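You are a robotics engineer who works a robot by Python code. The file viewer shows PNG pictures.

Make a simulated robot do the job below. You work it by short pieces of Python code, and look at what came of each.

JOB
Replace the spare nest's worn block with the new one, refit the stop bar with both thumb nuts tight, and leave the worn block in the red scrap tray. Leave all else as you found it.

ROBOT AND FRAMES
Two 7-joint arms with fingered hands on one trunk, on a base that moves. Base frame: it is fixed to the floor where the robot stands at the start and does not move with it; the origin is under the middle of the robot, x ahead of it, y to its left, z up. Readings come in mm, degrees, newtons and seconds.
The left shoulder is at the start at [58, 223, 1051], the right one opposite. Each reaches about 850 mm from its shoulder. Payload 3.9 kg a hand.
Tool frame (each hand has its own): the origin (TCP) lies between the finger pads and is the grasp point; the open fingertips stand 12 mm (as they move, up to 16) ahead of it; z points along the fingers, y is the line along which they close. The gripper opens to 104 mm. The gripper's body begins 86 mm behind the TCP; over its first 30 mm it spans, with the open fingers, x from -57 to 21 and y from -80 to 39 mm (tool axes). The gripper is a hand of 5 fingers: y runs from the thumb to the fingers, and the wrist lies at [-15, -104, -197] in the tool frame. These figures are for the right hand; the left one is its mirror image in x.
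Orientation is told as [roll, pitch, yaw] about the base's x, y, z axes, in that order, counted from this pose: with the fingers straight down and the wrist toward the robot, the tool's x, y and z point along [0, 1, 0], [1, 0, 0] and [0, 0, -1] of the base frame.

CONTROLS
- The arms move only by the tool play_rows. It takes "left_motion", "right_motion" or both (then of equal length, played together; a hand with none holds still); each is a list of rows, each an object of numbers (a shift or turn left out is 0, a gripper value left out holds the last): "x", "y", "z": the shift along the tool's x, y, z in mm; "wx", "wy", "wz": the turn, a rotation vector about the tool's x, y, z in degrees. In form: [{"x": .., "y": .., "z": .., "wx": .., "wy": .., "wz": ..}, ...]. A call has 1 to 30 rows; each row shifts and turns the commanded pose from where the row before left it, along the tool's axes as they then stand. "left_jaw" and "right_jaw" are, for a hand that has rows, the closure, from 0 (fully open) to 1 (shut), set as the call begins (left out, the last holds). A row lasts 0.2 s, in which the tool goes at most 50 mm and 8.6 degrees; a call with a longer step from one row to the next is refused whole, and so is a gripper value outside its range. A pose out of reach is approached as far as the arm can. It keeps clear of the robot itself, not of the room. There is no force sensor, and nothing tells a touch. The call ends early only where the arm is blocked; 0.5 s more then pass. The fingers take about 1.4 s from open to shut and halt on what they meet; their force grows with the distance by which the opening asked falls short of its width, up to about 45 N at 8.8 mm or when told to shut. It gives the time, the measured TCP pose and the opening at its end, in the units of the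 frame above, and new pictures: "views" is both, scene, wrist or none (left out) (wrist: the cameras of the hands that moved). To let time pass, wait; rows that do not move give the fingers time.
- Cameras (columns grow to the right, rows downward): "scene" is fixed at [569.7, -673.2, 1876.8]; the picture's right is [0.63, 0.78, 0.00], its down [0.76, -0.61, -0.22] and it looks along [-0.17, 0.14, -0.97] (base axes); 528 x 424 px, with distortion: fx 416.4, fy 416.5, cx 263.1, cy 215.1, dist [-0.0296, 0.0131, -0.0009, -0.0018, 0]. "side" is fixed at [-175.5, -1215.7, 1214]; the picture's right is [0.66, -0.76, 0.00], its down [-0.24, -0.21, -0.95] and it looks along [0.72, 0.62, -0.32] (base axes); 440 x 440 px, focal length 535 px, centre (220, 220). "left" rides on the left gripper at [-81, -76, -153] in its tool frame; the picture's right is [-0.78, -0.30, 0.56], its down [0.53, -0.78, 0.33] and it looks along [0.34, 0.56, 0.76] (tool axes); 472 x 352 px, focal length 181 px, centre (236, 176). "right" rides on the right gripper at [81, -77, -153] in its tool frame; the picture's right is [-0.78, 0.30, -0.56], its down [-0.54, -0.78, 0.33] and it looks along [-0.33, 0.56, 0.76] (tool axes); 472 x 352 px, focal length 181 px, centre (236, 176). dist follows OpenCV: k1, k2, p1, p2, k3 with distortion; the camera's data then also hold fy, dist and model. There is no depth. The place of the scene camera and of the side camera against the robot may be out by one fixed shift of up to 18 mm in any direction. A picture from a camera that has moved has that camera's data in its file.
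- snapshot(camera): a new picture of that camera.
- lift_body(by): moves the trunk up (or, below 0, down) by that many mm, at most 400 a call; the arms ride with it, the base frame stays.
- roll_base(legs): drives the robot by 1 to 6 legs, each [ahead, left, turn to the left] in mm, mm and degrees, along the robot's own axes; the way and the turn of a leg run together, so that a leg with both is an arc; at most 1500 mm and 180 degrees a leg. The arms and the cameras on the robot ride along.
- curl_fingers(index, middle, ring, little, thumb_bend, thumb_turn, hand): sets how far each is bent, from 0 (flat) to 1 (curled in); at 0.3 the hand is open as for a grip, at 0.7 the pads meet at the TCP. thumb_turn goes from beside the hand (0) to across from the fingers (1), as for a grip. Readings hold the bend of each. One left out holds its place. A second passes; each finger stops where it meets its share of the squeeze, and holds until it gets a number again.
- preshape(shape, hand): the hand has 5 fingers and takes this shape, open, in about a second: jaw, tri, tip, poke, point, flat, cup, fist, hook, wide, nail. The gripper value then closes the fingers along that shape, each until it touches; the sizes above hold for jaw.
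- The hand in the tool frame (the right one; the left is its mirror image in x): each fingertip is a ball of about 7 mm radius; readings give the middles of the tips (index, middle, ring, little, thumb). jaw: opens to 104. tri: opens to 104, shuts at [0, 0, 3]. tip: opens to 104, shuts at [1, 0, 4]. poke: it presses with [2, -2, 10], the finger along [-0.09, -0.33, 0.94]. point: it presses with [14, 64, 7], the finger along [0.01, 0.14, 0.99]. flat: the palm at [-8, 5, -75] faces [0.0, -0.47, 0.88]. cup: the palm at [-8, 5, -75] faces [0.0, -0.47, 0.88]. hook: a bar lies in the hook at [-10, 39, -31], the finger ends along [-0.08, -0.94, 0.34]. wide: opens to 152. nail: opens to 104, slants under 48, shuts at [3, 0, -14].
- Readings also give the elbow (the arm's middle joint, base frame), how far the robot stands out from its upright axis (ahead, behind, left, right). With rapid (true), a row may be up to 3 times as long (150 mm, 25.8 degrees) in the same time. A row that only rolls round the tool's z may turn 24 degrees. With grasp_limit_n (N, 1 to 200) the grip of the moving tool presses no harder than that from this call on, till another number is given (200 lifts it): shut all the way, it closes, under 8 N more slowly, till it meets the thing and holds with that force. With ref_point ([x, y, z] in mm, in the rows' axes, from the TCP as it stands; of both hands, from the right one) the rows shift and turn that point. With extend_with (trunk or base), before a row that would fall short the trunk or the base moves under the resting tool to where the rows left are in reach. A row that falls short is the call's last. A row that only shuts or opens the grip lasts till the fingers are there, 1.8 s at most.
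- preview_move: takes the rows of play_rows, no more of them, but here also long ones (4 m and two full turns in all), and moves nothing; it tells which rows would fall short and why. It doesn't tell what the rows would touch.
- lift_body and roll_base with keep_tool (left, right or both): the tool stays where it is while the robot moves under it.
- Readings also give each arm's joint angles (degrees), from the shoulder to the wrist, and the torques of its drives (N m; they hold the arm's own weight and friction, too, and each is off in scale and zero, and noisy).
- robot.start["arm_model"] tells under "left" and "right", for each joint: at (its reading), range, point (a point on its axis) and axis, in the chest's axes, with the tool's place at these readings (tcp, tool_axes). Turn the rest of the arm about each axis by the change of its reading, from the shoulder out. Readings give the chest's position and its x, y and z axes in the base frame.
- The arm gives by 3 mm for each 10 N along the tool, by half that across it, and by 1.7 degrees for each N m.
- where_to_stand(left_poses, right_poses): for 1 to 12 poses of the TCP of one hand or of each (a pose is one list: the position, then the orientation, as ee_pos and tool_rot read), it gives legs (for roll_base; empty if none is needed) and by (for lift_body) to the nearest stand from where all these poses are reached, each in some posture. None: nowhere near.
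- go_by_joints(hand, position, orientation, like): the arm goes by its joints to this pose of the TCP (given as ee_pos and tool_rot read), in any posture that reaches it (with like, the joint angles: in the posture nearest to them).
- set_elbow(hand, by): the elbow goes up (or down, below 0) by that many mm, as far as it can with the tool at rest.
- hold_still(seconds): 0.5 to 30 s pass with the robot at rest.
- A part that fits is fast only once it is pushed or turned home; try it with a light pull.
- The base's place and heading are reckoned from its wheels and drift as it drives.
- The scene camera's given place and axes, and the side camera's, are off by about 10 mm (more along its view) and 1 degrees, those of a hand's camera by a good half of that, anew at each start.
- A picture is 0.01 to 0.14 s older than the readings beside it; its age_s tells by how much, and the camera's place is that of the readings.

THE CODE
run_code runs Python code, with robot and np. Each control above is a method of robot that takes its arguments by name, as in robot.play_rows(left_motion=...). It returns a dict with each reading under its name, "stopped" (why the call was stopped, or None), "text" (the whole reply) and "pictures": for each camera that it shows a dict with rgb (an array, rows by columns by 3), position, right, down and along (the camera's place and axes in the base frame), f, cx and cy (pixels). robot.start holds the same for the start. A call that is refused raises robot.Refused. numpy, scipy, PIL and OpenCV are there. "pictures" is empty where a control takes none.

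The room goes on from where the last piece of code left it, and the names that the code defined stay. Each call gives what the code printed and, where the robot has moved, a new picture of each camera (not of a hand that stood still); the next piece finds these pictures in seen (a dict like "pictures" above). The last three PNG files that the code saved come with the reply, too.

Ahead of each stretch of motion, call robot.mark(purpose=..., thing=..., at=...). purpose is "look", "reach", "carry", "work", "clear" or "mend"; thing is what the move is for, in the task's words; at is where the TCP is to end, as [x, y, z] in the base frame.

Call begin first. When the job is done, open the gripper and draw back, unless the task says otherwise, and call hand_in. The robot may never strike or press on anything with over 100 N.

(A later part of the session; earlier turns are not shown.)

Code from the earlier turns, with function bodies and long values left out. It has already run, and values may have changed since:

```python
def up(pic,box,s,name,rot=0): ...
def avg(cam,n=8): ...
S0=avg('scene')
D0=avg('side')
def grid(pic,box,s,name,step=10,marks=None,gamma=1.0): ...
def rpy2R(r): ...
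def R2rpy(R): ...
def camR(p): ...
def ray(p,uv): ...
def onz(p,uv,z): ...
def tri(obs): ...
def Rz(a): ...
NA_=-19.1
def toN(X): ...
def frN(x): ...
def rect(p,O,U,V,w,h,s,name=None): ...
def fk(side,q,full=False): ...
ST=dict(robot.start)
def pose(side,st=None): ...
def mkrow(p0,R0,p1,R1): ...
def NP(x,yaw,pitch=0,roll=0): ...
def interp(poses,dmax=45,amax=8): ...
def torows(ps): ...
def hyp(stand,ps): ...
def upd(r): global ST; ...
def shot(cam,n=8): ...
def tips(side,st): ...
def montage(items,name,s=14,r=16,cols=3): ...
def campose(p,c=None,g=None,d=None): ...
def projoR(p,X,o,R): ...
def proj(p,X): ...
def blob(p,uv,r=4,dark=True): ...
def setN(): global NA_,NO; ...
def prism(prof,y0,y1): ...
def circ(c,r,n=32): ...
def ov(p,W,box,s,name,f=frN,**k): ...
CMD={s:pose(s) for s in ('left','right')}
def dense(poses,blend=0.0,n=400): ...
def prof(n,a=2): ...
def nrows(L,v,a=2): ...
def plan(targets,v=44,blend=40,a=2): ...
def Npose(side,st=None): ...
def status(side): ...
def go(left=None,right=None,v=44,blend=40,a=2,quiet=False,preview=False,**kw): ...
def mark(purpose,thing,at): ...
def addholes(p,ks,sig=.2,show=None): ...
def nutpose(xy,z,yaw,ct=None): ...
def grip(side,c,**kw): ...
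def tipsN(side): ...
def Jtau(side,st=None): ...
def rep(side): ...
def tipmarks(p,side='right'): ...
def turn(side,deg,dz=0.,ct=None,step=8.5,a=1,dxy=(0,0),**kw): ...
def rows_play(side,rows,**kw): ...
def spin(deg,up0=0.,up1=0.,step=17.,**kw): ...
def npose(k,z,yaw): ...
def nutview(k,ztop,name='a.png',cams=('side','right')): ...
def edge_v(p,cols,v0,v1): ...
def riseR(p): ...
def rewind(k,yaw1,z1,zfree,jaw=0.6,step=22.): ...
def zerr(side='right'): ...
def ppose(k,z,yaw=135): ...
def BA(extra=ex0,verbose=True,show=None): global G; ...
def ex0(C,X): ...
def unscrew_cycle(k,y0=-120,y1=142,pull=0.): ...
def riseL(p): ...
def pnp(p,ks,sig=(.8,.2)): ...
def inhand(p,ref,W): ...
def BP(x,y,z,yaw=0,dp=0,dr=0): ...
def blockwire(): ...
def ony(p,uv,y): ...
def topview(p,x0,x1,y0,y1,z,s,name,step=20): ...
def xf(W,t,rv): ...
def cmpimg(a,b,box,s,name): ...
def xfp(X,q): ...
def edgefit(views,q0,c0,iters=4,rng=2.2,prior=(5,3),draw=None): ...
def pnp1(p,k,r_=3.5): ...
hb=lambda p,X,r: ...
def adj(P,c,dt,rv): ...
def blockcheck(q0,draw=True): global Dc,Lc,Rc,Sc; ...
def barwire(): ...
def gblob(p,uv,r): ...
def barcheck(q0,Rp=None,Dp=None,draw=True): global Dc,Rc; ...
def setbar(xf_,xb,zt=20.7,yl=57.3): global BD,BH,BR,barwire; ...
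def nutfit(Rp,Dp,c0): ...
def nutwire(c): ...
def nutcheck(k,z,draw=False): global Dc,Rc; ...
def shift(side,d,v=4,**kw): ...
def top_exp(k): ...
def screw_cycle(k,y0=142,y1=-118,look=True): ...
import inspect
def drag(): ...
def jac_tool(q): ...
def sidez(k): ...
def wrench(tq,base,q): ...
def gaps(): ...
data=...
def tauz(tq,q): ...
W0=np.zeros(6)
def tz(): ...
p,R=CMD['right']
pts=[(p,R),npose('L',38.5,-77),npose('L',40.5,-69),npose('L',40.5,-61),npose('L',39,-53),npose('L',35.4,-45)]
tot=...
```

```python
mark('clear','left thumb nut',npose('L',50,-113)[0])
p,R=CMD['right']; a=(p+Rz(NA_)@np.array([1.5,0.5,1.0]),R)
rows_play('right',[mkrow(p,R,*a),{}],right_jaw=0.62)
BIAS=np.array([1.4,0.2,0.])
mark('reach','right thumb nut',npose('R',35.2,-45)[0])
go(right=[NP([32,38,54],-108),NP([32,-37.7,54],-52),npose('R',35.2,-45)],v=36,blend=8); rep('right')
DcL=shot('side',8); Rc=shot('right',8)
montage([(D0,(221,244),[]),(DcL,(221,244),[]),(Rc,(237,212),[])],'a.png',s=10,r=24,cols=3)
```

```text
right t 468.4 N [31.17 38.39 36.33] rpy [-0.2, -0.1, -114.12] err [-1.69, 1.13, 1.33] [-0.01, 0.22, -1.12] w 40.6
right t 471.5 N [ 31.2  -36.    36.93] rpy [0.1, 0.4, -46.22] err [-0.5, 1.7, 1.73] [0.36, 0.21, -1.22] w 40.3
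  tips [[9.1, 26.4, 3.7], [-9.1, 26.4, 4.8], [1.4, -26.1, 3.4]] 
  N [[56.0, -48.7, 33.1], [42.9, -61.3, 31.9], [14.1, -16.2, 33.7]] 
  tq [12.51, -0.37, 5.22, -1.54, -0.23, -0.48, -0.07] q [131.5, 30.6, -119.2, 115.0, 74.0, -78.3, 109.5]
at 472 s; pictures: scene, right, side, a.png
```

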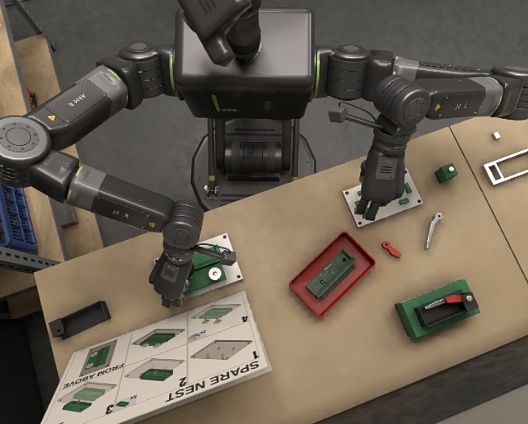

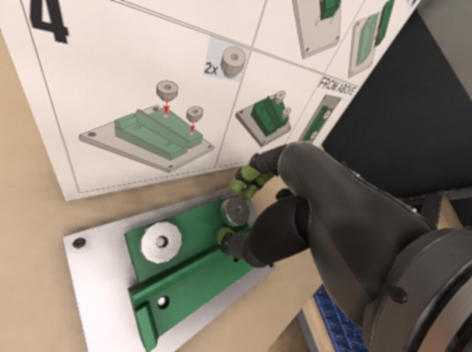

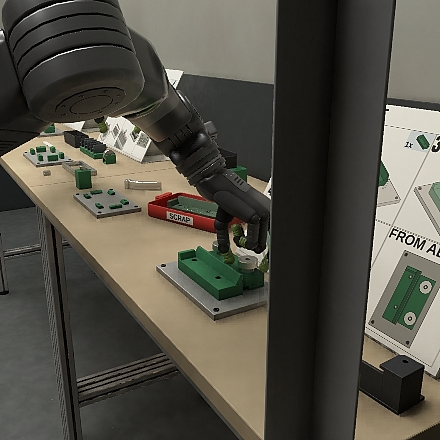

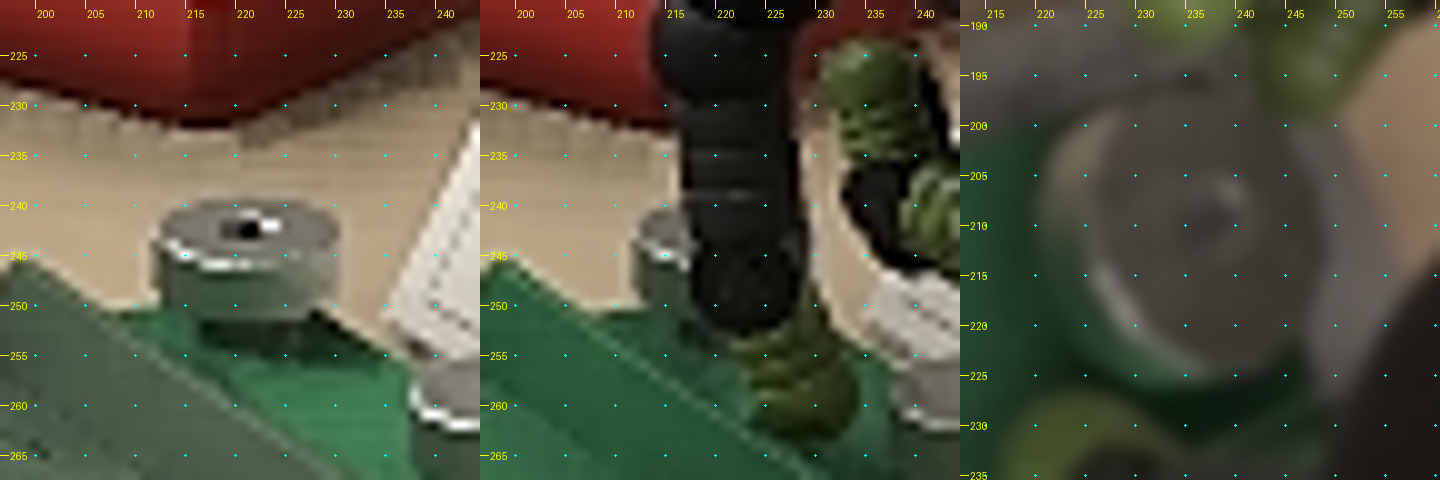

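```python
mark('work','right thumb nut',npose('R',34.5,-105)[0])
grip('right',1.0,grasp_limit_n=28); rep('right'); print(drag(),gaps(),tz())
turn('right',-28,0,ct=np.array([-1.8,0.5,0])); tot=28; rep('right'); print(tot,drag(),gaps(),tz())
def safe():
    g=gaps(); return g[3]<168 and g[2][2]-g[2][1]<172
if safe():
    for d in (13,12,12):
        turn('right',-d,-0.4,ct=np.array([-1.8,0.5,0]),right_jaw=1.0,grasp_limit_n=38); tot+=d; rep('right'); print(tot,drag(),gaps(),tz())
        if tz()[2]>0.52 or not safe(): break
```

```text
right t 473.1 N [ 31.34 -36.38  35.13] rpy [0.1, 0.4, -46.22] err [-0.36, 1.32, -0.07] [0.36, 0.21, -1.22] w 23.4
  tips [[8.7, 18.1, 4.5], [-9.5, 20.6, 3.2], [0.1, -17.4, 2.3]] 
  N [[50.1, -43.4, 30.5], [38.7, -57.8, 31.8], [19.4, -23.7, 33.0]] 
  tq [12.86, -0.95, 5.71, -2.74, -0.83, -0.5, 0.05] q [131.5, 30.6, -119.3, 115.1, 74.0, -78.3, 109.7]
([8.7, -9.5, 0.1], -0.5) ([-2.8, 2.1], 19.7, [54.0, 110.0, 278.0], 136.0) [-0.58, 4.95, 0.01]
right t 474.5 N [ 32.1  -33.46  36.73] rpy [0.2, 0.4, -73.52] err [-0.26, 4.87, 1.53] [0.44, -0.08, -0.52] w 18.9
  tips [[10.1, 16.3, 3.2], [-9.7, 20.1, 2.7], [-6.2, -15.2, 2.5]] 
  N [[46.4, -46.2, 33.5], [28.5, -55.5, 33.9], [21.8, -20.6, 34.3]] 
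  tq [13.05, 2.03, 3.11, -2.65, 0.24, -2.76, -0.07] q [129.9, 21.9, -118.5, 106.1, 84.7, -91.3, 130.6]
28 ([10.1, -9.7, -6.2], 6.4) ([-2.7, 3.0], 18.5, [46.0, 112.0, 259.0], 147.0) [-9.33, 8.19, 0.2]
right t 475.6 N [ 23.67 -39.    33.73] rpy [-0.4, -0.3, -87.42] err [-8.87, -0.3, -1.07] [-0.32, 0.38, -1.42] w 7.9
  tips [[14.4, 15.1, 3.4], [-10.5, 3.4, -1.8], [-10.3, -1.1, -2.3]] 
  N [[38.7, -53.5, 30.3], [13.3, -42.9, 35.6], [13.3, -38.4, 36.1]] 
  tq [15.82, -0.58, 7.93, -5.4, -2.5, 1.87, 0.23] q [129.7, 18.5, -119.3, 101.3, 91.6, -96.7, 140.1]
41 ([14.4, -10.5, -10.3], 12.2) ([5.4, 1.9], 16.0, [56.0, 174.0, 191.0], 225.0) [13.3, 0.83, -0.31]
at 476 s; pictures: scene, right, side
```

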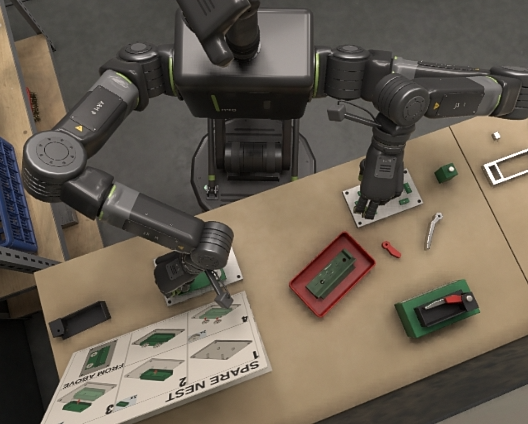

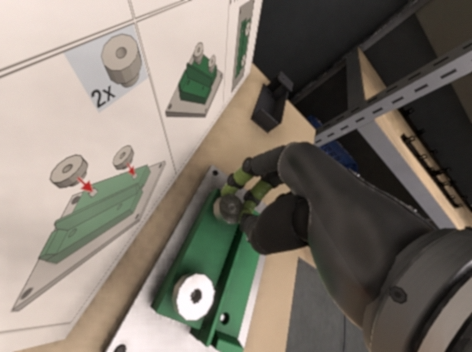

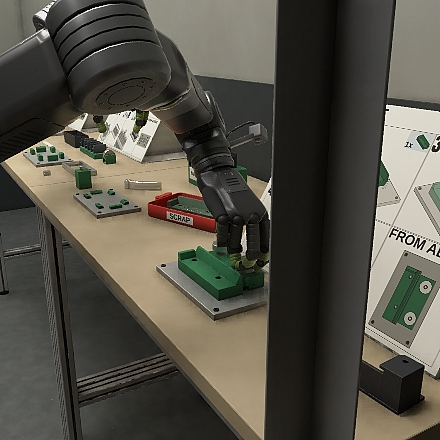

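```python
BIAS=np.array([0.7,-0.6,0.])
mark('mend','right thumb nut',npose('R',35.6,-45)[0])
p,R=CMD['right']
a=(p+Rz(NA_)@np.array([-7.5,-0.5,4.0]),R); b=(p+Rz(NA_)@np.array([-7.0,-0.5,14.5]),R)
rows_play('right',[mkrow(p,R,*a),mkrow(*a,*b)],right_jaw=0.84); rep('right')
go(right=[npose('R',50,-70),npose('R',47,-50),npose('R',35.6,-45)],v=30,blend=4,right_jaw=0.62); rep('right'); Dc=sidez('R')
mark('work','right thumb nut',npose('R',35.6,-95)[0])
grip('right',1.0,grasp_limit_n=28); rep('right'); print(drag(),gaps(),tz())
turn('right',-24,0,ct=np.array([-0.5,0.5,0])); tot=24; rep('right'); print(tot,drag(),gaps(),tz())
```

```text
right t 476.6 N [ 23.53 -36.82  49.23] rpy [-0.2, -0.3, -87.12] err [-2.01, 2.38, -0.07] [-0.31, 0.18, -1.12] w 17.0
  tips [[8.1, 16.1, 4.6], [-9.4, 14.8, 4.5], [1.8, -19.2, 4.4]] 
  N [[32.4, -52.5, 44.7], [14.9, -52.1, 44.8], [24.4, -17.6, 44.7]] 
  tq [13.48, 0.27, 5.39, -2.9, -0.4, -0.34, -0.04] q [131.4, 19.4, -118.2, 102.0, 92.5, -97.7, 139.2]
right t 479.1 N [ 29.2  -35.44  42.83] rpy [0.0, 0.5, -46.32] err [-1.8, 3.06, 7.23] [0.36, 0.35, -1.32] w 39.2
  tips [[9.3, 27.0, 3.9], [-9.6, 27.1, 4.1], [0.2, -26.8, 3.0]] 
  N [[54.5, -48.5, 38.7], [40.9, -61.6, 38.5], [10.8, -15.9, 40.1]] 
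  tq [7.27, -1.38, 1.85, -1.18, 0.34, -0.21, -0.13] q [131.9, 31.0, -118.4, 115.0, 74.7, -79.1, 108.7]
  side: hole [247.07 258.67] above start by -0.09 mm
right t 480.9 N [ 27.47 -37.44  39.53] rpy [-0.1, -0.2, -46.32] err [-3.53, 1.06, 3.93] [-0.21, -0.07, -1.32] w 21.3
  tips [[8.1, 19.3, 4.6], [-9.9, 16.0, 2.8], [1.0, -16.9, 1.8]] 
  N [[46.7, -45.8, 35.0], [31.4, -55.9, 36.8], [16.5, -24.5, 37.7]] 
  tq [10.7, -1.65, 4.64, -1.33, 0.0, 0.37, -0.02] q [131.7, 31.0, -118.8, 115.5, 73.7, -79.2, 109.5]
([8.1, -9.9, 1.0], -1.9) ([2.0, 1.7], 18.6, [71.0, 130.0, 267.0], 164.0) [1.35, -0.64, -0.07]
right t 482.0 N [ 28.26 -37.58  38.93] rpy [0.0, -0.1, -69.62] err [-3.03, 0.98, 3.33] [-0.09, -0.04, -0.62] w 20.2
  tips [[10.1, 17.6, 4.3], [-8.0, 15.9, 3.9], [-2.0, -16.9, 1.8]] 
  N [[43.9, -50.6, 34.7], [26.3, -55.3, 35.1], [20.5, -22.4, 37.1]] 
  tq [10.86, -0.26, 4.18, -2.35, -0.18, -0.18, 0.04] q [130.4, 23.4, -118.4, 108.1, 82.7, -90.3, 127.7]
24 ([10.1, -8.0, -2.0], 3.0) ([2.5, 0.9], 18.4, [66.0, 125.0, 256.0], 170.0) [-0.01, 1.28, 0.03]
at 482 s; pictures: scene, right, side
```

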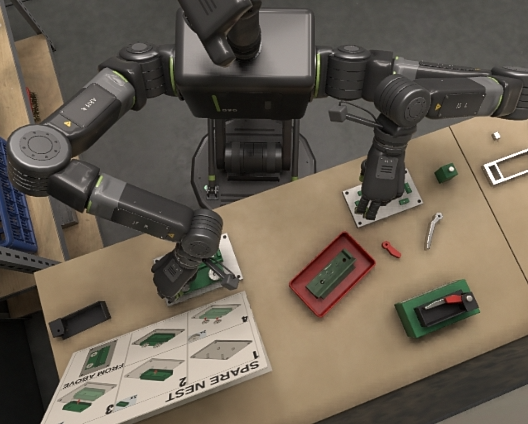

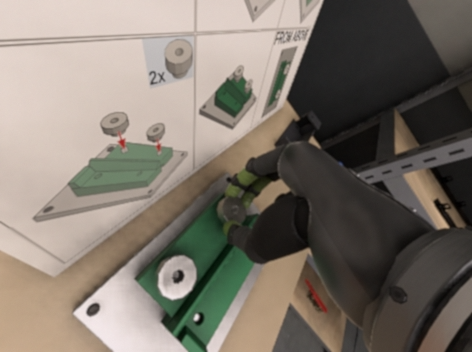

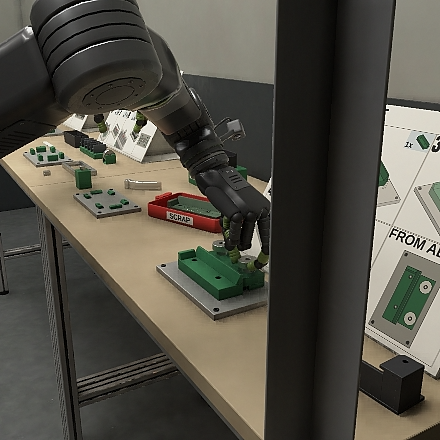

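```python
st=Dc['st']; T=np.array(st['right_fingertips'])
Dn=shot('side',6)
tt=np.array([[54.5, -48.5, 38.7], [40.9, -61.6, 38.5], [10.8, -15.9, 40.1]])
ridge=[frN(np.array([[5,-60,30],[5,60,30.]]))] if False else []
w=[np.array([proj(Dc,frN([5,y,30.])) for y in (-55,55)])]+[np.array([proj(Dc,frN(t))+4.4*np.array([np.cos(a),np.sin(a)]) for a in np.linspace(0,6.3,20)]) for t in tt]
montage([(Dc,(240,250),w),(Dn,(240,250),[])],'a.png',s=10,r=35,cols=2)
```

```text
at 482 s; pictures: a.png
```

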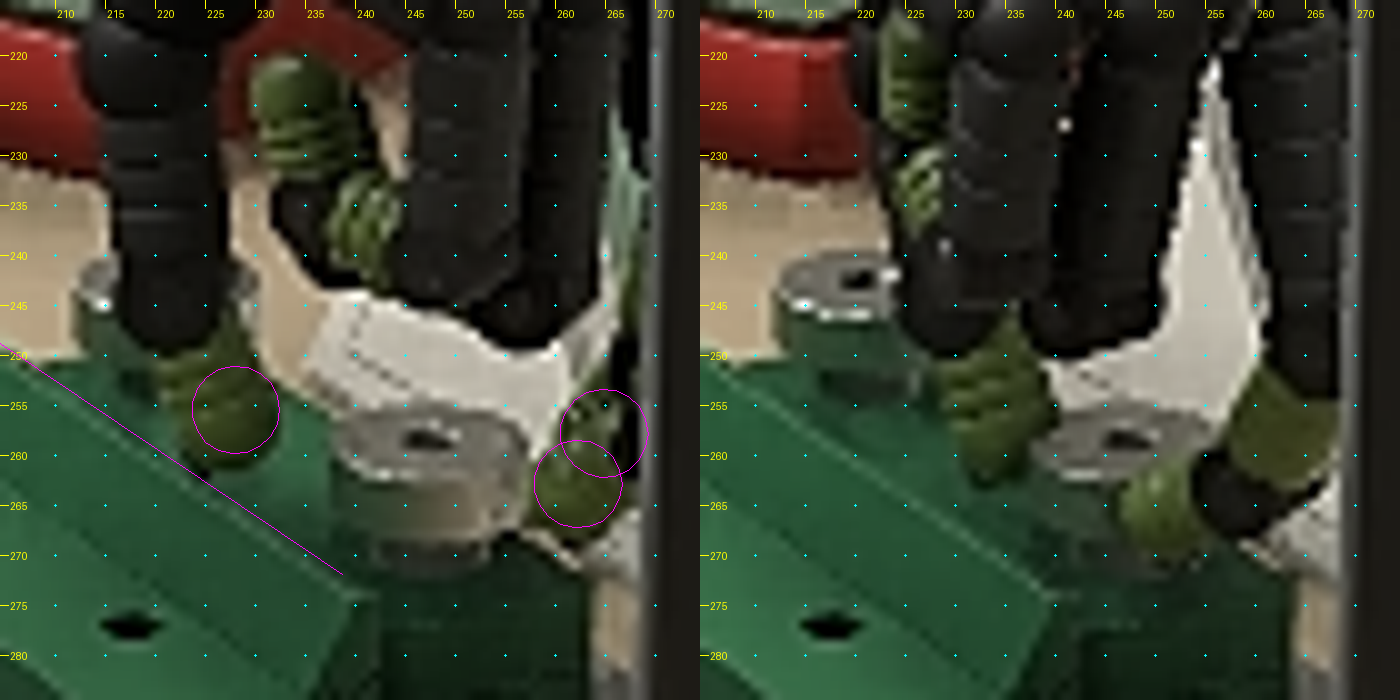

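```python
BIAS=np.array([1.3,-0.3,0.])
mark('mend','right thumb nut',npose('R',35.2,-56)[0])
p,R=CMD['right']; pts=[(p,R),npose('R',37.5,-62),npose('R',35.2,-56)]
rows_play('right',[{}]+[mkrow(*pts[i],*pts[i+1]) for i in range(2)],right_jaw=0.65); rep('right')
mark('work','right thumb nut',npose('R',35.2,-106)[0])
grip('right',1.0,grasp_limit_n=28); rep('right'); print(drag(),gaps(),tz())
turn('right',-24,0,ct=np.array([-0.8,0.5,0])); tot=24; rep('right'); print(tot,drag(),gaps(),tz())
def ok(): return gaps()[3]<166 and drag()[0][2]>-6.3 and tz()[2]<0.4
for d in (10,10,8):
    if not ok(): break
    turn('right',-d,0,ct=np.array([-0.8,0.5,0])); tot+=d; rep('right'); print(tot,drag(),gaps(),tz())
```

```text
right t 484.0 N [ 28.23 -37.49  36.23] rpy [-0.1, 0.1, -57.12] err [-3.37, 0.71, 1.03] [0.03, 0.14, -1.12] w 34.9
  tips [[9.1, 25.4, 3.9], [-7.5, 25.6, 3.7], [-0.1, -25.8, 3.4]] 
  N [[49.7, -53.9, 32.3], [35.8, -63.1, 32.5], [14.1, -15.9, 32.9]] 
  tq [12.78, 0.16, 5.85, -2.36, -0.63, -0.35, 0.08] q [130.5, 27.4, -118.1, 112.4, 77.5, -85.0, 118.3]
right t 485.3 N [ 27.33 -38.23  36.53] rpy [-0.3, 0.1, -57.52] err [-4.27, -0.03, 1.33] [-0.08, 0.31, -1.52] w 19.2
  tips [[7.5, 20.3, 3.6], [-7.9, 16.1, 3.0], [-0.2, -16.7, 2.9]] 
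  N [[44.5, -51.3, 32.9], [29.3, -56.1, 33.5], [18.2, -24.3, 33.7]] 
  tq [13.99, -0.71, 6.43, -2.25, -0.7, 0.19, 0.01] q [130.5, 27.4, -118.1, 112.5, 77.5, -85.1, 118.5]
([7.5, -7.9, -0.2], -0.0) ([4.3, 1.7], 18.9, [80.0, 130.0, 256.0], 184.0) [2.07, 2.67, -0.12]
right t 486.7 N [ 30.18 -37.    35.63] rpy [-0.4, 0.2, -81.02] err [-1.74, 1.43, 0.43] [0.13, 0.43, -1.02] w 17.9
  tips [[9.6, 18.0, 3.9], [-8.7, 16.7, 4.1], [-2.9, -16.8, 2.5]] 
  N [[42.4, -53.3, 31.6], [24.2, -54.8, 31.5], [24.7, -20.9, 33.2]] 
  tq [14.16, 0.15, 5.44, -3.87, -1.04, -0.47, 0.11] q [129.4, 20.4, -117.9, 103.4, 88.0, -95.1, 135.2]
24 ([9.6, -8.7, -2.9], 3.4) ([1.6, 1.2], 18.6, [64.0, 124.0, 256.0], 168.0) [1.97, 5.39, -0.03]
at 487 s; pictures: scene, right, side
```

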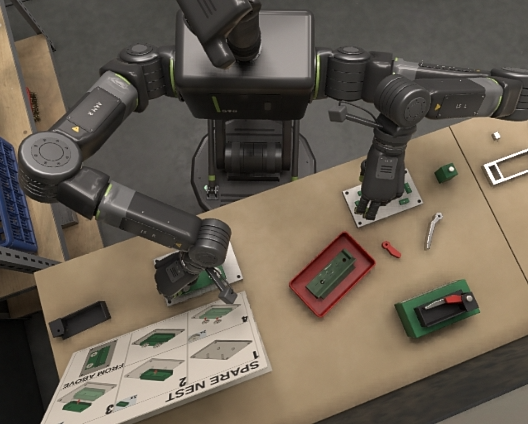

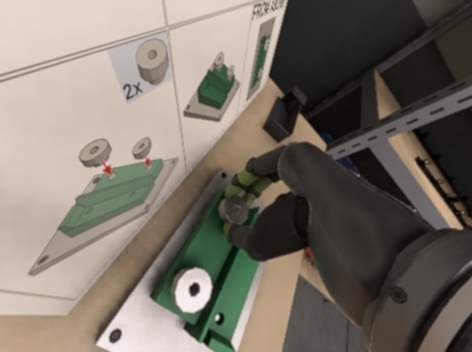

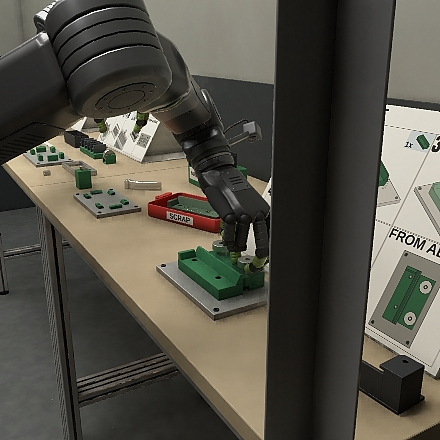

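```python
mark('work','right thumb nut',npose('R',35.2,-118)[0])
def ok(): return gaps()[3]<180 and drag()[0][2]>-6.5 and tz()[2]<0.42
for d in (11,10,9,8):
    if not ok(): break
    turn('right',-d,0,ct=np.array([-1.2,0.5,0])); tot+=d; rep('right'); print(tot,drag(),gaps(),tz())
```

```text
right t 487.6 N [ 29.73 -36.95  35.53] rpy [-0.2, 0.0, -92.12] err [-2.3, 1.7, 0.33] [0.01, 0.2, -1.12] w 17.0
  tips [[9.0, 16.9, 4.5], [-8.5, 17.2, 2.3], [-2.9, -16.8, 2.5]] 
  N [[38.1, -54.2, 31.0], [20.6, -53.8, 33.3], [27.4, -20.1, 33.0]] 
  tq [14.71, 1.22, 4.97, -4.13, -1.23, -0.91, 0.28] q [127.9, 17.7, -118.3, 98.4, 92.9, -98.7, 142.8]
35 ([9.0, -8.5, -2.9], 3.1) ([-0.0, 1.1], 18.2, [60.0, 118.0, 261.0], 159.0) [2.5, 7.36, 0.13]
right t 488.4 N [ 29.82 -36.6   35.53] rpy [-0.4, 0.0, -101.72] err [-2.27, 2.27, 0.33] [0.08, 0.39, -0.72] w 16.5
  tips [[9.0, 16.9, 4.5], [-7.9, 15.5, 2.8], [-2.9, -16.8, 2.5]] 
  N [[35.2, -55.0, 31.0], [18.9, -50.2, 32.8], [30.4, -19.6, 33.0]] 
  tq [14.78, 1.64, 4.29, -4.2, -1.13, -1.03, 0.3] q [126.6, 15.8, -117.9, 93.6, 97.2, -102.2, 148.7]
45 ([9.0, -7.9, -2.9], 3.4) ([1.9, 0.5], 17.9, [66.0, 123.0, 255.0], 172.0) [2.52, 7.34, 0.15]
right t 489.3 N [ 28.62 -36.5   35.13] rpy [-0.4, 0.1, -110.82] err [-3.5, 2.57, -0.07] [0.23, 0.34, -0.82] w 16.6
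  tips [[9.0, 16.9, 4.5], [-10.0, 13.6, 2.9], [-2.9, -16.8, 2.5]] 
  N [[31.0, -55.5, 30.5], [14.4, -45.6, 32.3], [31.9, -19.8, 32.7]] 
  tq [14.66, 1.53, 4.04, -3.99, -1.09, -0.86, 0.37] q [127.4, 13.6, -120.0, 89.4, 103.1, -103.3, 154.2]
54 ([9.0, -10.0, -2.9], 2.4) ([2.1, 0.4], 17.9, [67.0, 132.0, 254.0], 173.0) [3.38, 6.2, 0.22]
right t 490.0 N [ 28.71 -36.46  35.33] rpy [-0.2, 0.0, -118.42] err [-3.4, 2.79, 0.13] [0.09, 0.18, -0.42] w 16.4
  tips [[8.0, 16.8, 4.7], [-10.7, 14.7, 2.9], [-4.4, -16.8, 2.7]] 
  N [[27.7, -55.0, 30.6], [12.3, -44.3, 32.5], [32.8, -19.6, 32.6]] 
  tq [15.48, 2.79, 3.17, -4.49, -1.29, -1.12, 0.45] q [126.3, 12.7, -120.0, 85.8, 106.3, -105.4, 159.1]
62 ([8.0, -10.7, -4.4], 3.1) ([0.4, 0.5], 18.0, [65.0, 128.0, 255.0], 170.0) [4.35, 7.5, 0.26]
at 490 s; pictures: scene, right, side
```

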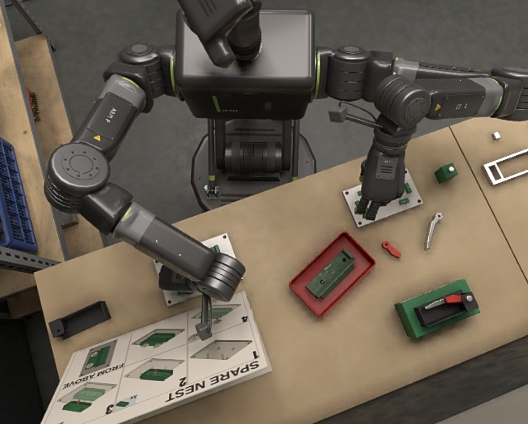

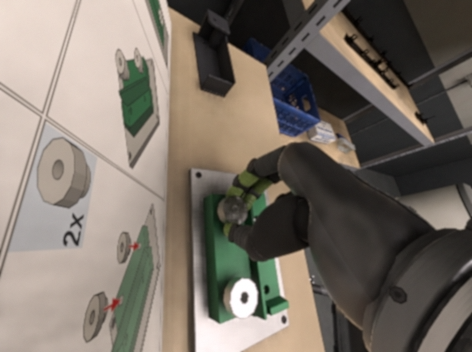

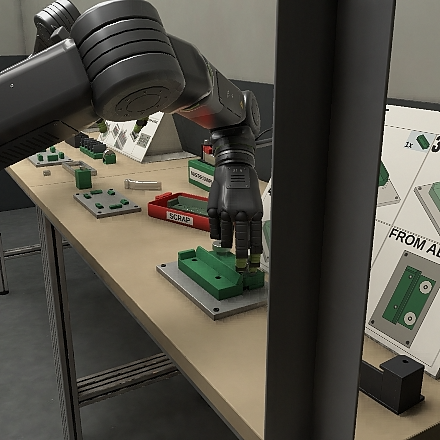

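```python
BIAS=np.array([1.6,-0.3,0.])
mark('work','right thumb nut',npose('R',35.2,-110)[0])
rewind('R',-52,35.2,38.0,jaw=0.66); rep('right'); Dc=sidez('R')
grip('right',1.0,grasp_limit_n=28); rep('right'); print(drag(),gaps(),tz())
turn('right',-24,0,ct=np.array([-1.0,0.5,0])); tot=24; rep('right'); print(tot,drag(),gaps(),tz())
def ok(): return gaps()[3]<180 and drag()[0][2]>-6.5 and tz()[2]<0.45
for d in (12,10,10,9):
    if not ok(): break
    turn('right',-d,0,ct=np.array([-1.2,0.5,0])); tot+=d; rep('right'); print(tot,drag(),gaps(),tz())
```

```text
right t 492.5 N [ 28.17 -36.13  37.83] rpy [-0.1, 0.2, -52.92] err [-3.73, 2.07, 2.63] [0.1, 0.2, -0.92] w 36.4
  tips [[8.1, 23.7, 3.3], [-9.0, 25.2, 4.5], [1.6, -24.6, 3.4]] 
  N [[48.9, -50.1, 34.4], [36.2, -61.7, 33.3], [14.6, -15.5, 34.5]] 
  tq [12.22, -0.36, 5.55, -2.49, -0.44, -0.35, -0.02] q [132.1, 28.1, -119.7, 113.7, 76.7, -81.6, 115.4]
  side: hole [247.13 258.65] above start by -0.05 mm
right t 494.0 N [ 28.89 -37.57  36.03] rpy [-0.2, 0.2, -53.32] err [-3.01, 0.63, 0.83] [0.04, 0.28, -1.32] w 21.6
  tips [[8.4, 20.5, 4.0], [-9.0, 15.9, 3.7], [0.2, -16.7, 2.3]] 
  N [[47.9, -49.0, 31.9], [31.2, -55.7, 32.3], [19.1, -24.1, 33.8]] 
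  tq [13.37, -1.49, 6.4, -2.41, -0.58, -0.05, 0.02] q [132.1, 28.1, -119.7, 113.7, 76.7, -81.7, 115.6]
([8.4, -9.0, 0.2], -0.5) ([4.0, 2.0], 19.0, [77.0, 133.0, 259.0], 178.0) [0.91, 2.8, -0.06]
right t 495.4 N [ 29.16 -36.84  34.73] rpy [-0.1, -0.1, -76.72] err [-3.11, 1.65, -0.47] [-0.12, 0.07, -0.72] w 17.9
  tips [[10.2, 16.7, 3.7], [-8.6, 16.6, 3.9], [-4.8, -16.2, 1.5]] 
  N [[42.9, -50.8, 31.0], [24.6, -55.0, 30.9], [20.8, -22.2, 33.2]] 
  tq [13.59, 0.2, 5.19, -2.1, -0.1, -0.69, 0.03] q [130.6, 20.8, -119.5, 105.3, 86.7, -92.1, 132.9]
24 ([10.2, -8.6, -4.8], 5.6) ([0.9, 1.1], 18.2, [59.0, 121.0, 252.0], 167.0) [-1.68, 2.75, 0.07]
right t 496.3 N [ 27.85 -35.82  35.73] rpy [0.0, 0.1, -88.72] err [-4.56, 2.9, 0.53] [0.1, 0.0, -0.72] w 17.4
  tips [[8.9, 17.4, 3.7], [-9.1, 13.7, 2.7], [-5.1, -14.5, 1.0]] 
  N [[37.1, -53.0, 32.0], [19.1, -49.7, 33.0], [22.4, -21.4, 34.8]] 
  tq [14.24, 0.2, 5.62, -4.08, -0.92, -0.22, 0.28] q [129.1, 18.2, -119.0, 100.2, 91.9, -96.8, 140.8]
36 ([8.9, -9.1, -5.1], 5.0) ([2.9, 1.0], 17.5, [70.0, 133.0, 243.0], 187.0) [3.09, 3.73, 0.16]
at 496 s; pictures: scene, right, side
```

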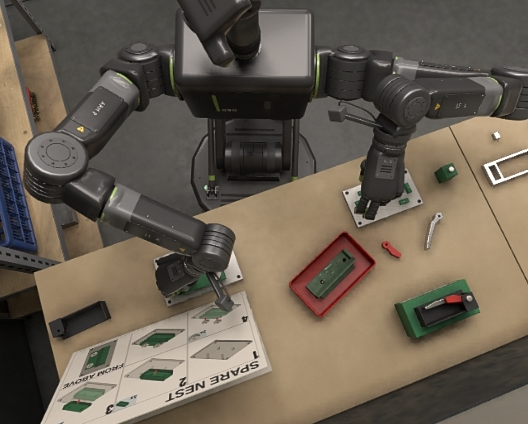

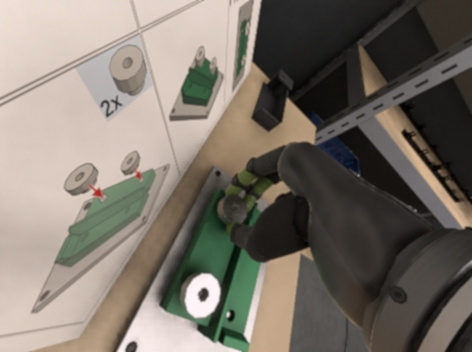

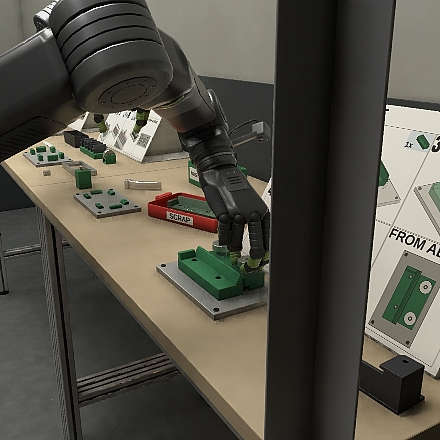

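```python
Dpre2=Dc
tgt=NP([-85,-40,175],-45)
mark('clear','right thumb nut',tgt[0])
p,R=CMD['right']; a=(p+Rz(NA_)@np.array([-2.5,0.5,0.5]),R)
rows_play('right',[mkrow(p,R,*a),{}],right_jaw=0.58); rep('right')
go(right=[NP([29,-38,75],-84),tgt],v=40,blend=25,right_jaw=0.5)
D1=shot('side',24); S1=shot('scene',8)
montage([(D0,(234,250),[]),(D1,(234,250),[])],'a.png',s=12,r=29,cols=2); print(D0.get('std'),D1['std'])
```

```text
right t 497.3 N [ 27.88 -35.91  35.93] rpy [0.0, 0.0, -89.12] err [-2.03, 2.3, 0.23] [0.0, 0.0, -1.12] w 33.8
  tips [[9.9, 26.0, 3.4], [-10.4, 21.9, 3.3], [-4.4, -23.8, 1.6]] 
  N [[38.2, -61.8, 32.5], [17.8, -58.0, 32.6], [23.1, -12.2, 34.3]] 
  tq [14.46, 0.86, 5.19, -2.32, -0.46, -0.6, 0.03] q [129.1, 18.2, -119.0, 100.3, 92.1, -97.0, 141.2]
right t 499.6 N [-88.21 -38.68 176.03] rpy [-0.1, 0.3, -46.22] err [-3.21, 1.32, 1.03] [0.14, 0.28, -1.22] w 50.5
0.6863896919326701 0.7362068600685622
at 500 s; pictures: scene, right, side, a.png
```

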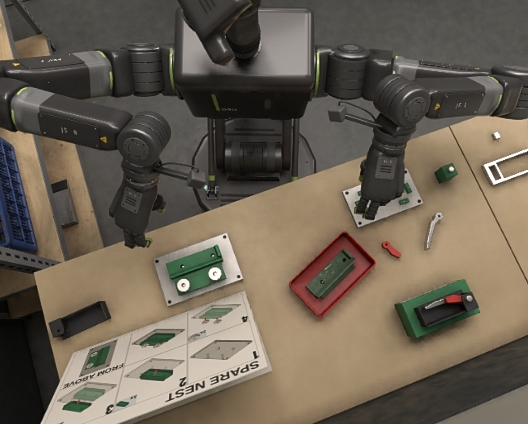

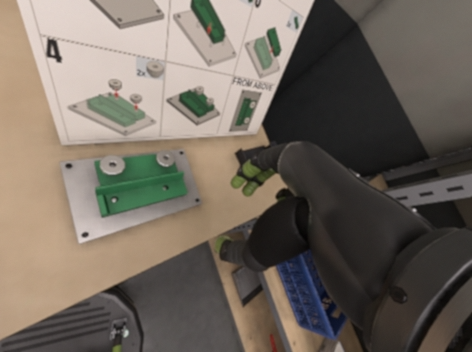

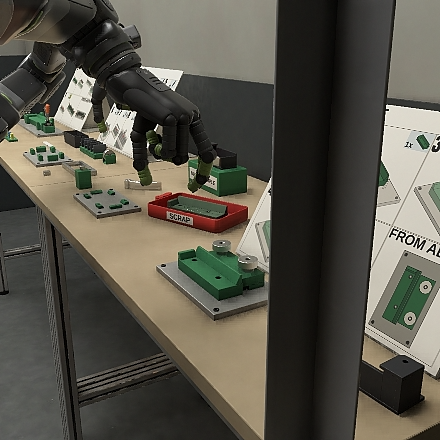

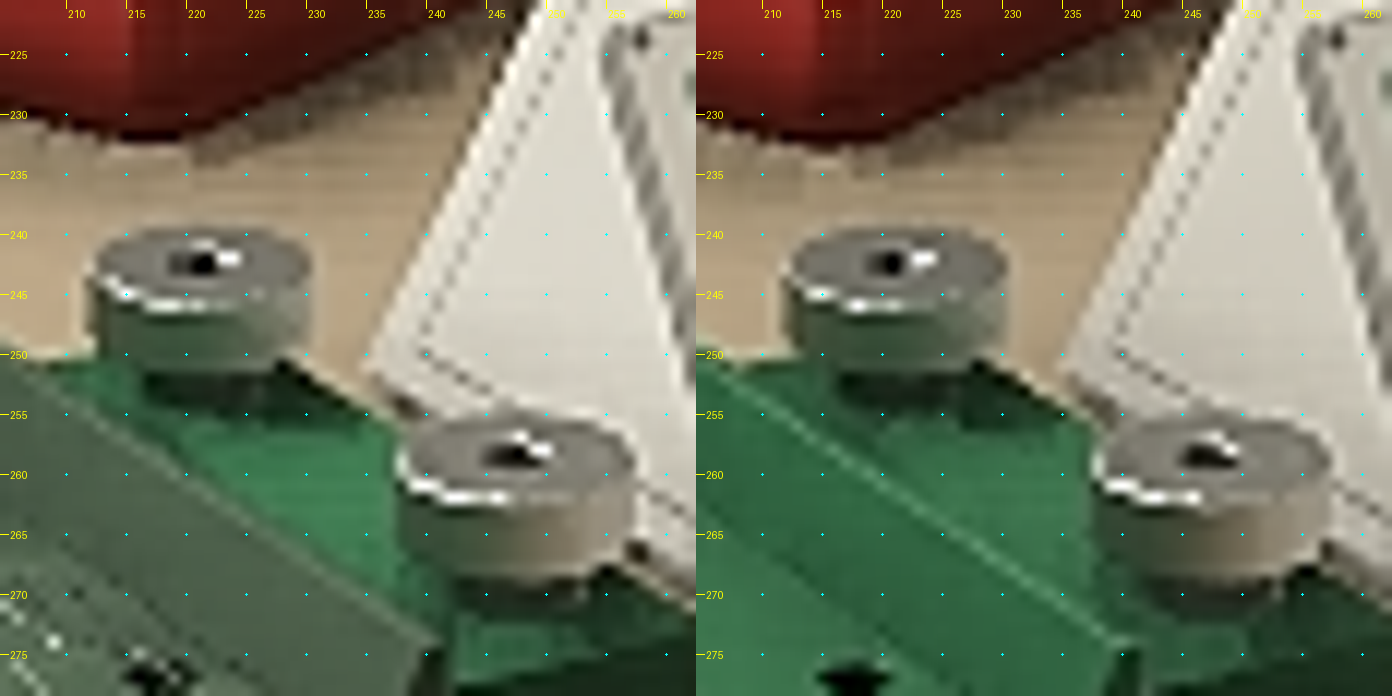

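```python
from scipy import ndimage as ndi, optimize as opt
def lin(p): return p['rgb'].astype(float)
def subshift(A,B,mask):
    yy,xx=np.nonzero(mask); a=A[yy,xx]
    def res(x):
        b=np.stack([ndi.map_coordinates(B[...,c],[yy+x[1],xx+x[0]],order=3) for c in range(3)],1)
        out=[]
        for c in range(3):
            M=np.c_[b[:,c],np.ones(len(b))]; k=np.linalg.lstsq(M,a[:,c],rcond=None)[0]; out.append(M@k-a[:,c])
        return np.concatenate(out)
    r=opt.least_squares(res,[0.01,0.01],loss='soft_l1',f_scale=3,diff_step=None); return r.x,np.std(r.fun)
yy,xx=np.mgrid[:440,:440]
def arc(c,a,b,lo,hi,w=2.0):
    r=np.hypot((xx-c[0])/a,(yy-c[1])/b); an=np.degrees(np.arctan2(-(yy-c[1])/b,(xx-c[0])/a))
    return (abs(r-1)*b<w)&(an>lo)&(an<hi)
mL=arc((221.2,242.6),9.2,3.3,5,170,1.6); mR=arc((247.3,258.6),10,3.6,0,150,1.6)
ref=(abs(xx-241)<3)&(abs(yy-240)<5)
ref2=(abs(xx-214)<7)&(abs(yy-311)<6)
for s in (0.0,0.7):
    A=ndi.gaussian_filter(lin(D0),(s,s,0)); B=ndi.gaussian_filter(lin(D1),(s,s,0))
    for n,m in (('L',mL),('R',mR),('board',ref),('plate',ref2)):
        x,e_=subshift(A,B,m); print(s,n,x.round(3).tolist(),round(e_,2),'lower by mm',round(x[1]/0.6,3))
np.set_printoptions(linewidth=220)
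for P in (D0,D1):
    print(lin(P).mean(2)[253:259,238:259].round(0).astype(int)); 
for P in (D0,D1):
    print(lin(P)[237:243,211:232,0].round(0).astype(int))
```

```text
0.0 L [0.005, 0.025] 3.76 lower by mm 0.042
0.0 R [0.014, -0.013] 6.97 lower by mm -0.021
0.0 board [0.011, 0.046] 4.24 lower by mm 0.077
0.0 plate [-0.04, 0.013] 13.49 lower by mm 0.021
0.7 L [-0.033, 0.048] 1.9 lower by mm 0.081
0.7 R [0.016, 0.01] 3.34 lower by mm 0.017
0.7 board [0.007, -0.029] 2.01 lower by mm -0.048
0.7 plate [-0.054, 0.005] 4.89 lower by mm 0.009
[[157 215 203 191 197 206 169 140 208 207 206 203 202 204 205 205 205 200 203 204 204]
 [ 46 100 180 193 189 196 206 217 171 166 219 216 211 206 206 202 203 198 200 205 206]
 [ 73  70 107 149 201 178 156 163 142 129 119 142 166 188 207 226 216 204 199 204 198]
 [130 120 141 132 109 111 114 118 114 115 116 107 109 113 104 101 136 208 217 210 199]
 [108 122 121 121 122 123 127 135 141 173 250 106 109 118 123 123 117 106 121 221 200]
 [145 117 111 125 124 124 132  97  56  33  22 233 254 113 123 125 132 130 106 160 208]]
[[137 192 185 173 180 188 153 128 193 191 191 189 187 189 190 191 191 188 189 190 191]
 [ 86  89 168 174 174 179 190 198 151 152 203 195 191 189 190 188 189 184 185 189 192]
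 [ 78  83 116 140 170 163 147 151 136 125 116 134 156 193 186 207 198 189 185 190 184]
 [123  85 124 131 110 110 115 117 111 113 115 108 110 109 105 101 128 191 201 194 184]
 [103 134 119 119 119 120 125 131 138 177 218 104 113 119 121 121 116 106 121 207 183]
 [134 115 106 123 120 121 125 101  31  35  89 248 150 118 119 120 130 127 104 142 195]]
[[164 162 159 159 157 154 158 159 161 161 165 167 170 170 170 169 167 165 165 167 165]
 [172 172 169 169 170 168 169 172 169 166 167 165 163 163 163 161 160 158 161 168 166]
 [180 182 176 177 176 171 180 174 173 165 156 163 168 166 172 171 168 171 173 174 172]
 [181 177 181 180 166 144 115 116 118 119 114 112 115 117 117 116 135 166 174 174 176]
 [185 180 161 115 117 120 123 124 131 130 181 197 111 106 116 122 120 116 125 163 184]
 [184 185 113 120 123 124 122 130  75  78  33  17 255 255 111 120 121 120 116 125 186]]
[[150 150 150 162 160 159 159 157 156 155 157 159 160 164 165 165 162 162 163 166 165]
 [165 165 165 161 161 159 160 165 162 158 158 156 154 155 158 158 157 156 158 166 164]
 [171 170 170 170 172 164 176 169 168 158 157 155 167 156 165 165 164 168 169 169 171]
 [171 167 170 175 161 138 117 109 111 112 112 109 108 110 109 129 126 166 172 171 172]
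 [177 170 160 111 112 114 117 119 124 133 132 143  98 100 111 114 112 108 116 178 179]
 [174 178 112 119 118 116 116 120  85  46   4 103 255 251 104 114 116 111 108 120 181]]
at 500 s; pictures: none, as the robot has not moved
```

```python
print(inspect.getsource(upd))
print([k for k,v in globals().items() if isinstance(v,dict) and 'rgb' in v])
from PIL import Image
def two(A,B,box,s,name):
    ims=[Image.fromarray(P['rgb']).crop(box).resize(((box[2]-box[0])*s,(box[3]-box[1])*s),Image.LANCZOS) for P in (A,B)]
    W=Image.new('RGB',(ims[0].width,ims[0].height*2)); W.paste(ims[0],(0,0)); W.paste(ims[1],(0,ims[0].height)); W.save(name)
two(S0,S1,(20,110,528,424),2,'a.png')
two(S0,S1,(140,215,390,330),5,'b.png')
two(D0,D1,(10,100,290,340),3,'c.png')
```

```text
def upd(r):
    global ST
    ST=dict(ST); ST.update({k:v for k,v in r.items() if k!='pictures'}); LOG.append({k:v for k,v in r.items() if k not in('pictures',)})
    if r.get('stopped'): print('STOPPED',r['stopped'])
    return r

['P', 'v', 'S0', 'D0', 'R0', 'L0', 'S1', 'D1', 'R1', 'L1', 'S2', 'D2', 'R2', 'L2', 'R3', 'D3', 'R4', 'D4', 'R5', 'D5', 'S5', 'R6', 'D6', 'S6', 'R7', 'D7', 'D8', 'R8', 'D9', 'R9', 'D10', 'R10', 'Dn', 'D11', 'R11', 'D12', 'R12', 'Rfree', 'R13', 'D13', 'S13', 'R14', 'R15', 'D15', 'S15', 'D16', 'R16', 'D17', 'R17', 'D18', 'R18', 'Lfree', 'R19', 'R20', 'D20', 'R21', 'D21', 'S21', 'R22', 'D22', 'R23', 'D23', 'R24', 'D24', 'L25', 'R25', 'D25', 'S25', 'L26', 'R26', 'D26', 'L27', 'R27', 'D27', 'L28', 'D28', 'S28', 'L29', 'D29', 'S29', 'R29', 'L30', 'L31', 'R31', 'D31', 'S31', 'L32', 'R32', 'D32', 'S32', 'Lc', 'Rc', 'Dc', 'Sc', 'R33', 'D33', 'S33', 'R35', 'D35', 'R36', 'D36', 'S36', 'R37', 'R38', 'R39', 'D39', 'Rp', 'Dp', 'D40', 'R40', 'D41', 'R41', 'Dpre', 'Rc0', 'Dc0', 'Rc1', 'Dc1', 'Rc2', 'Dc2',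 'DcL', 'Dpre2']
at 500 s; pictures: a.png, b.png, c.png
```

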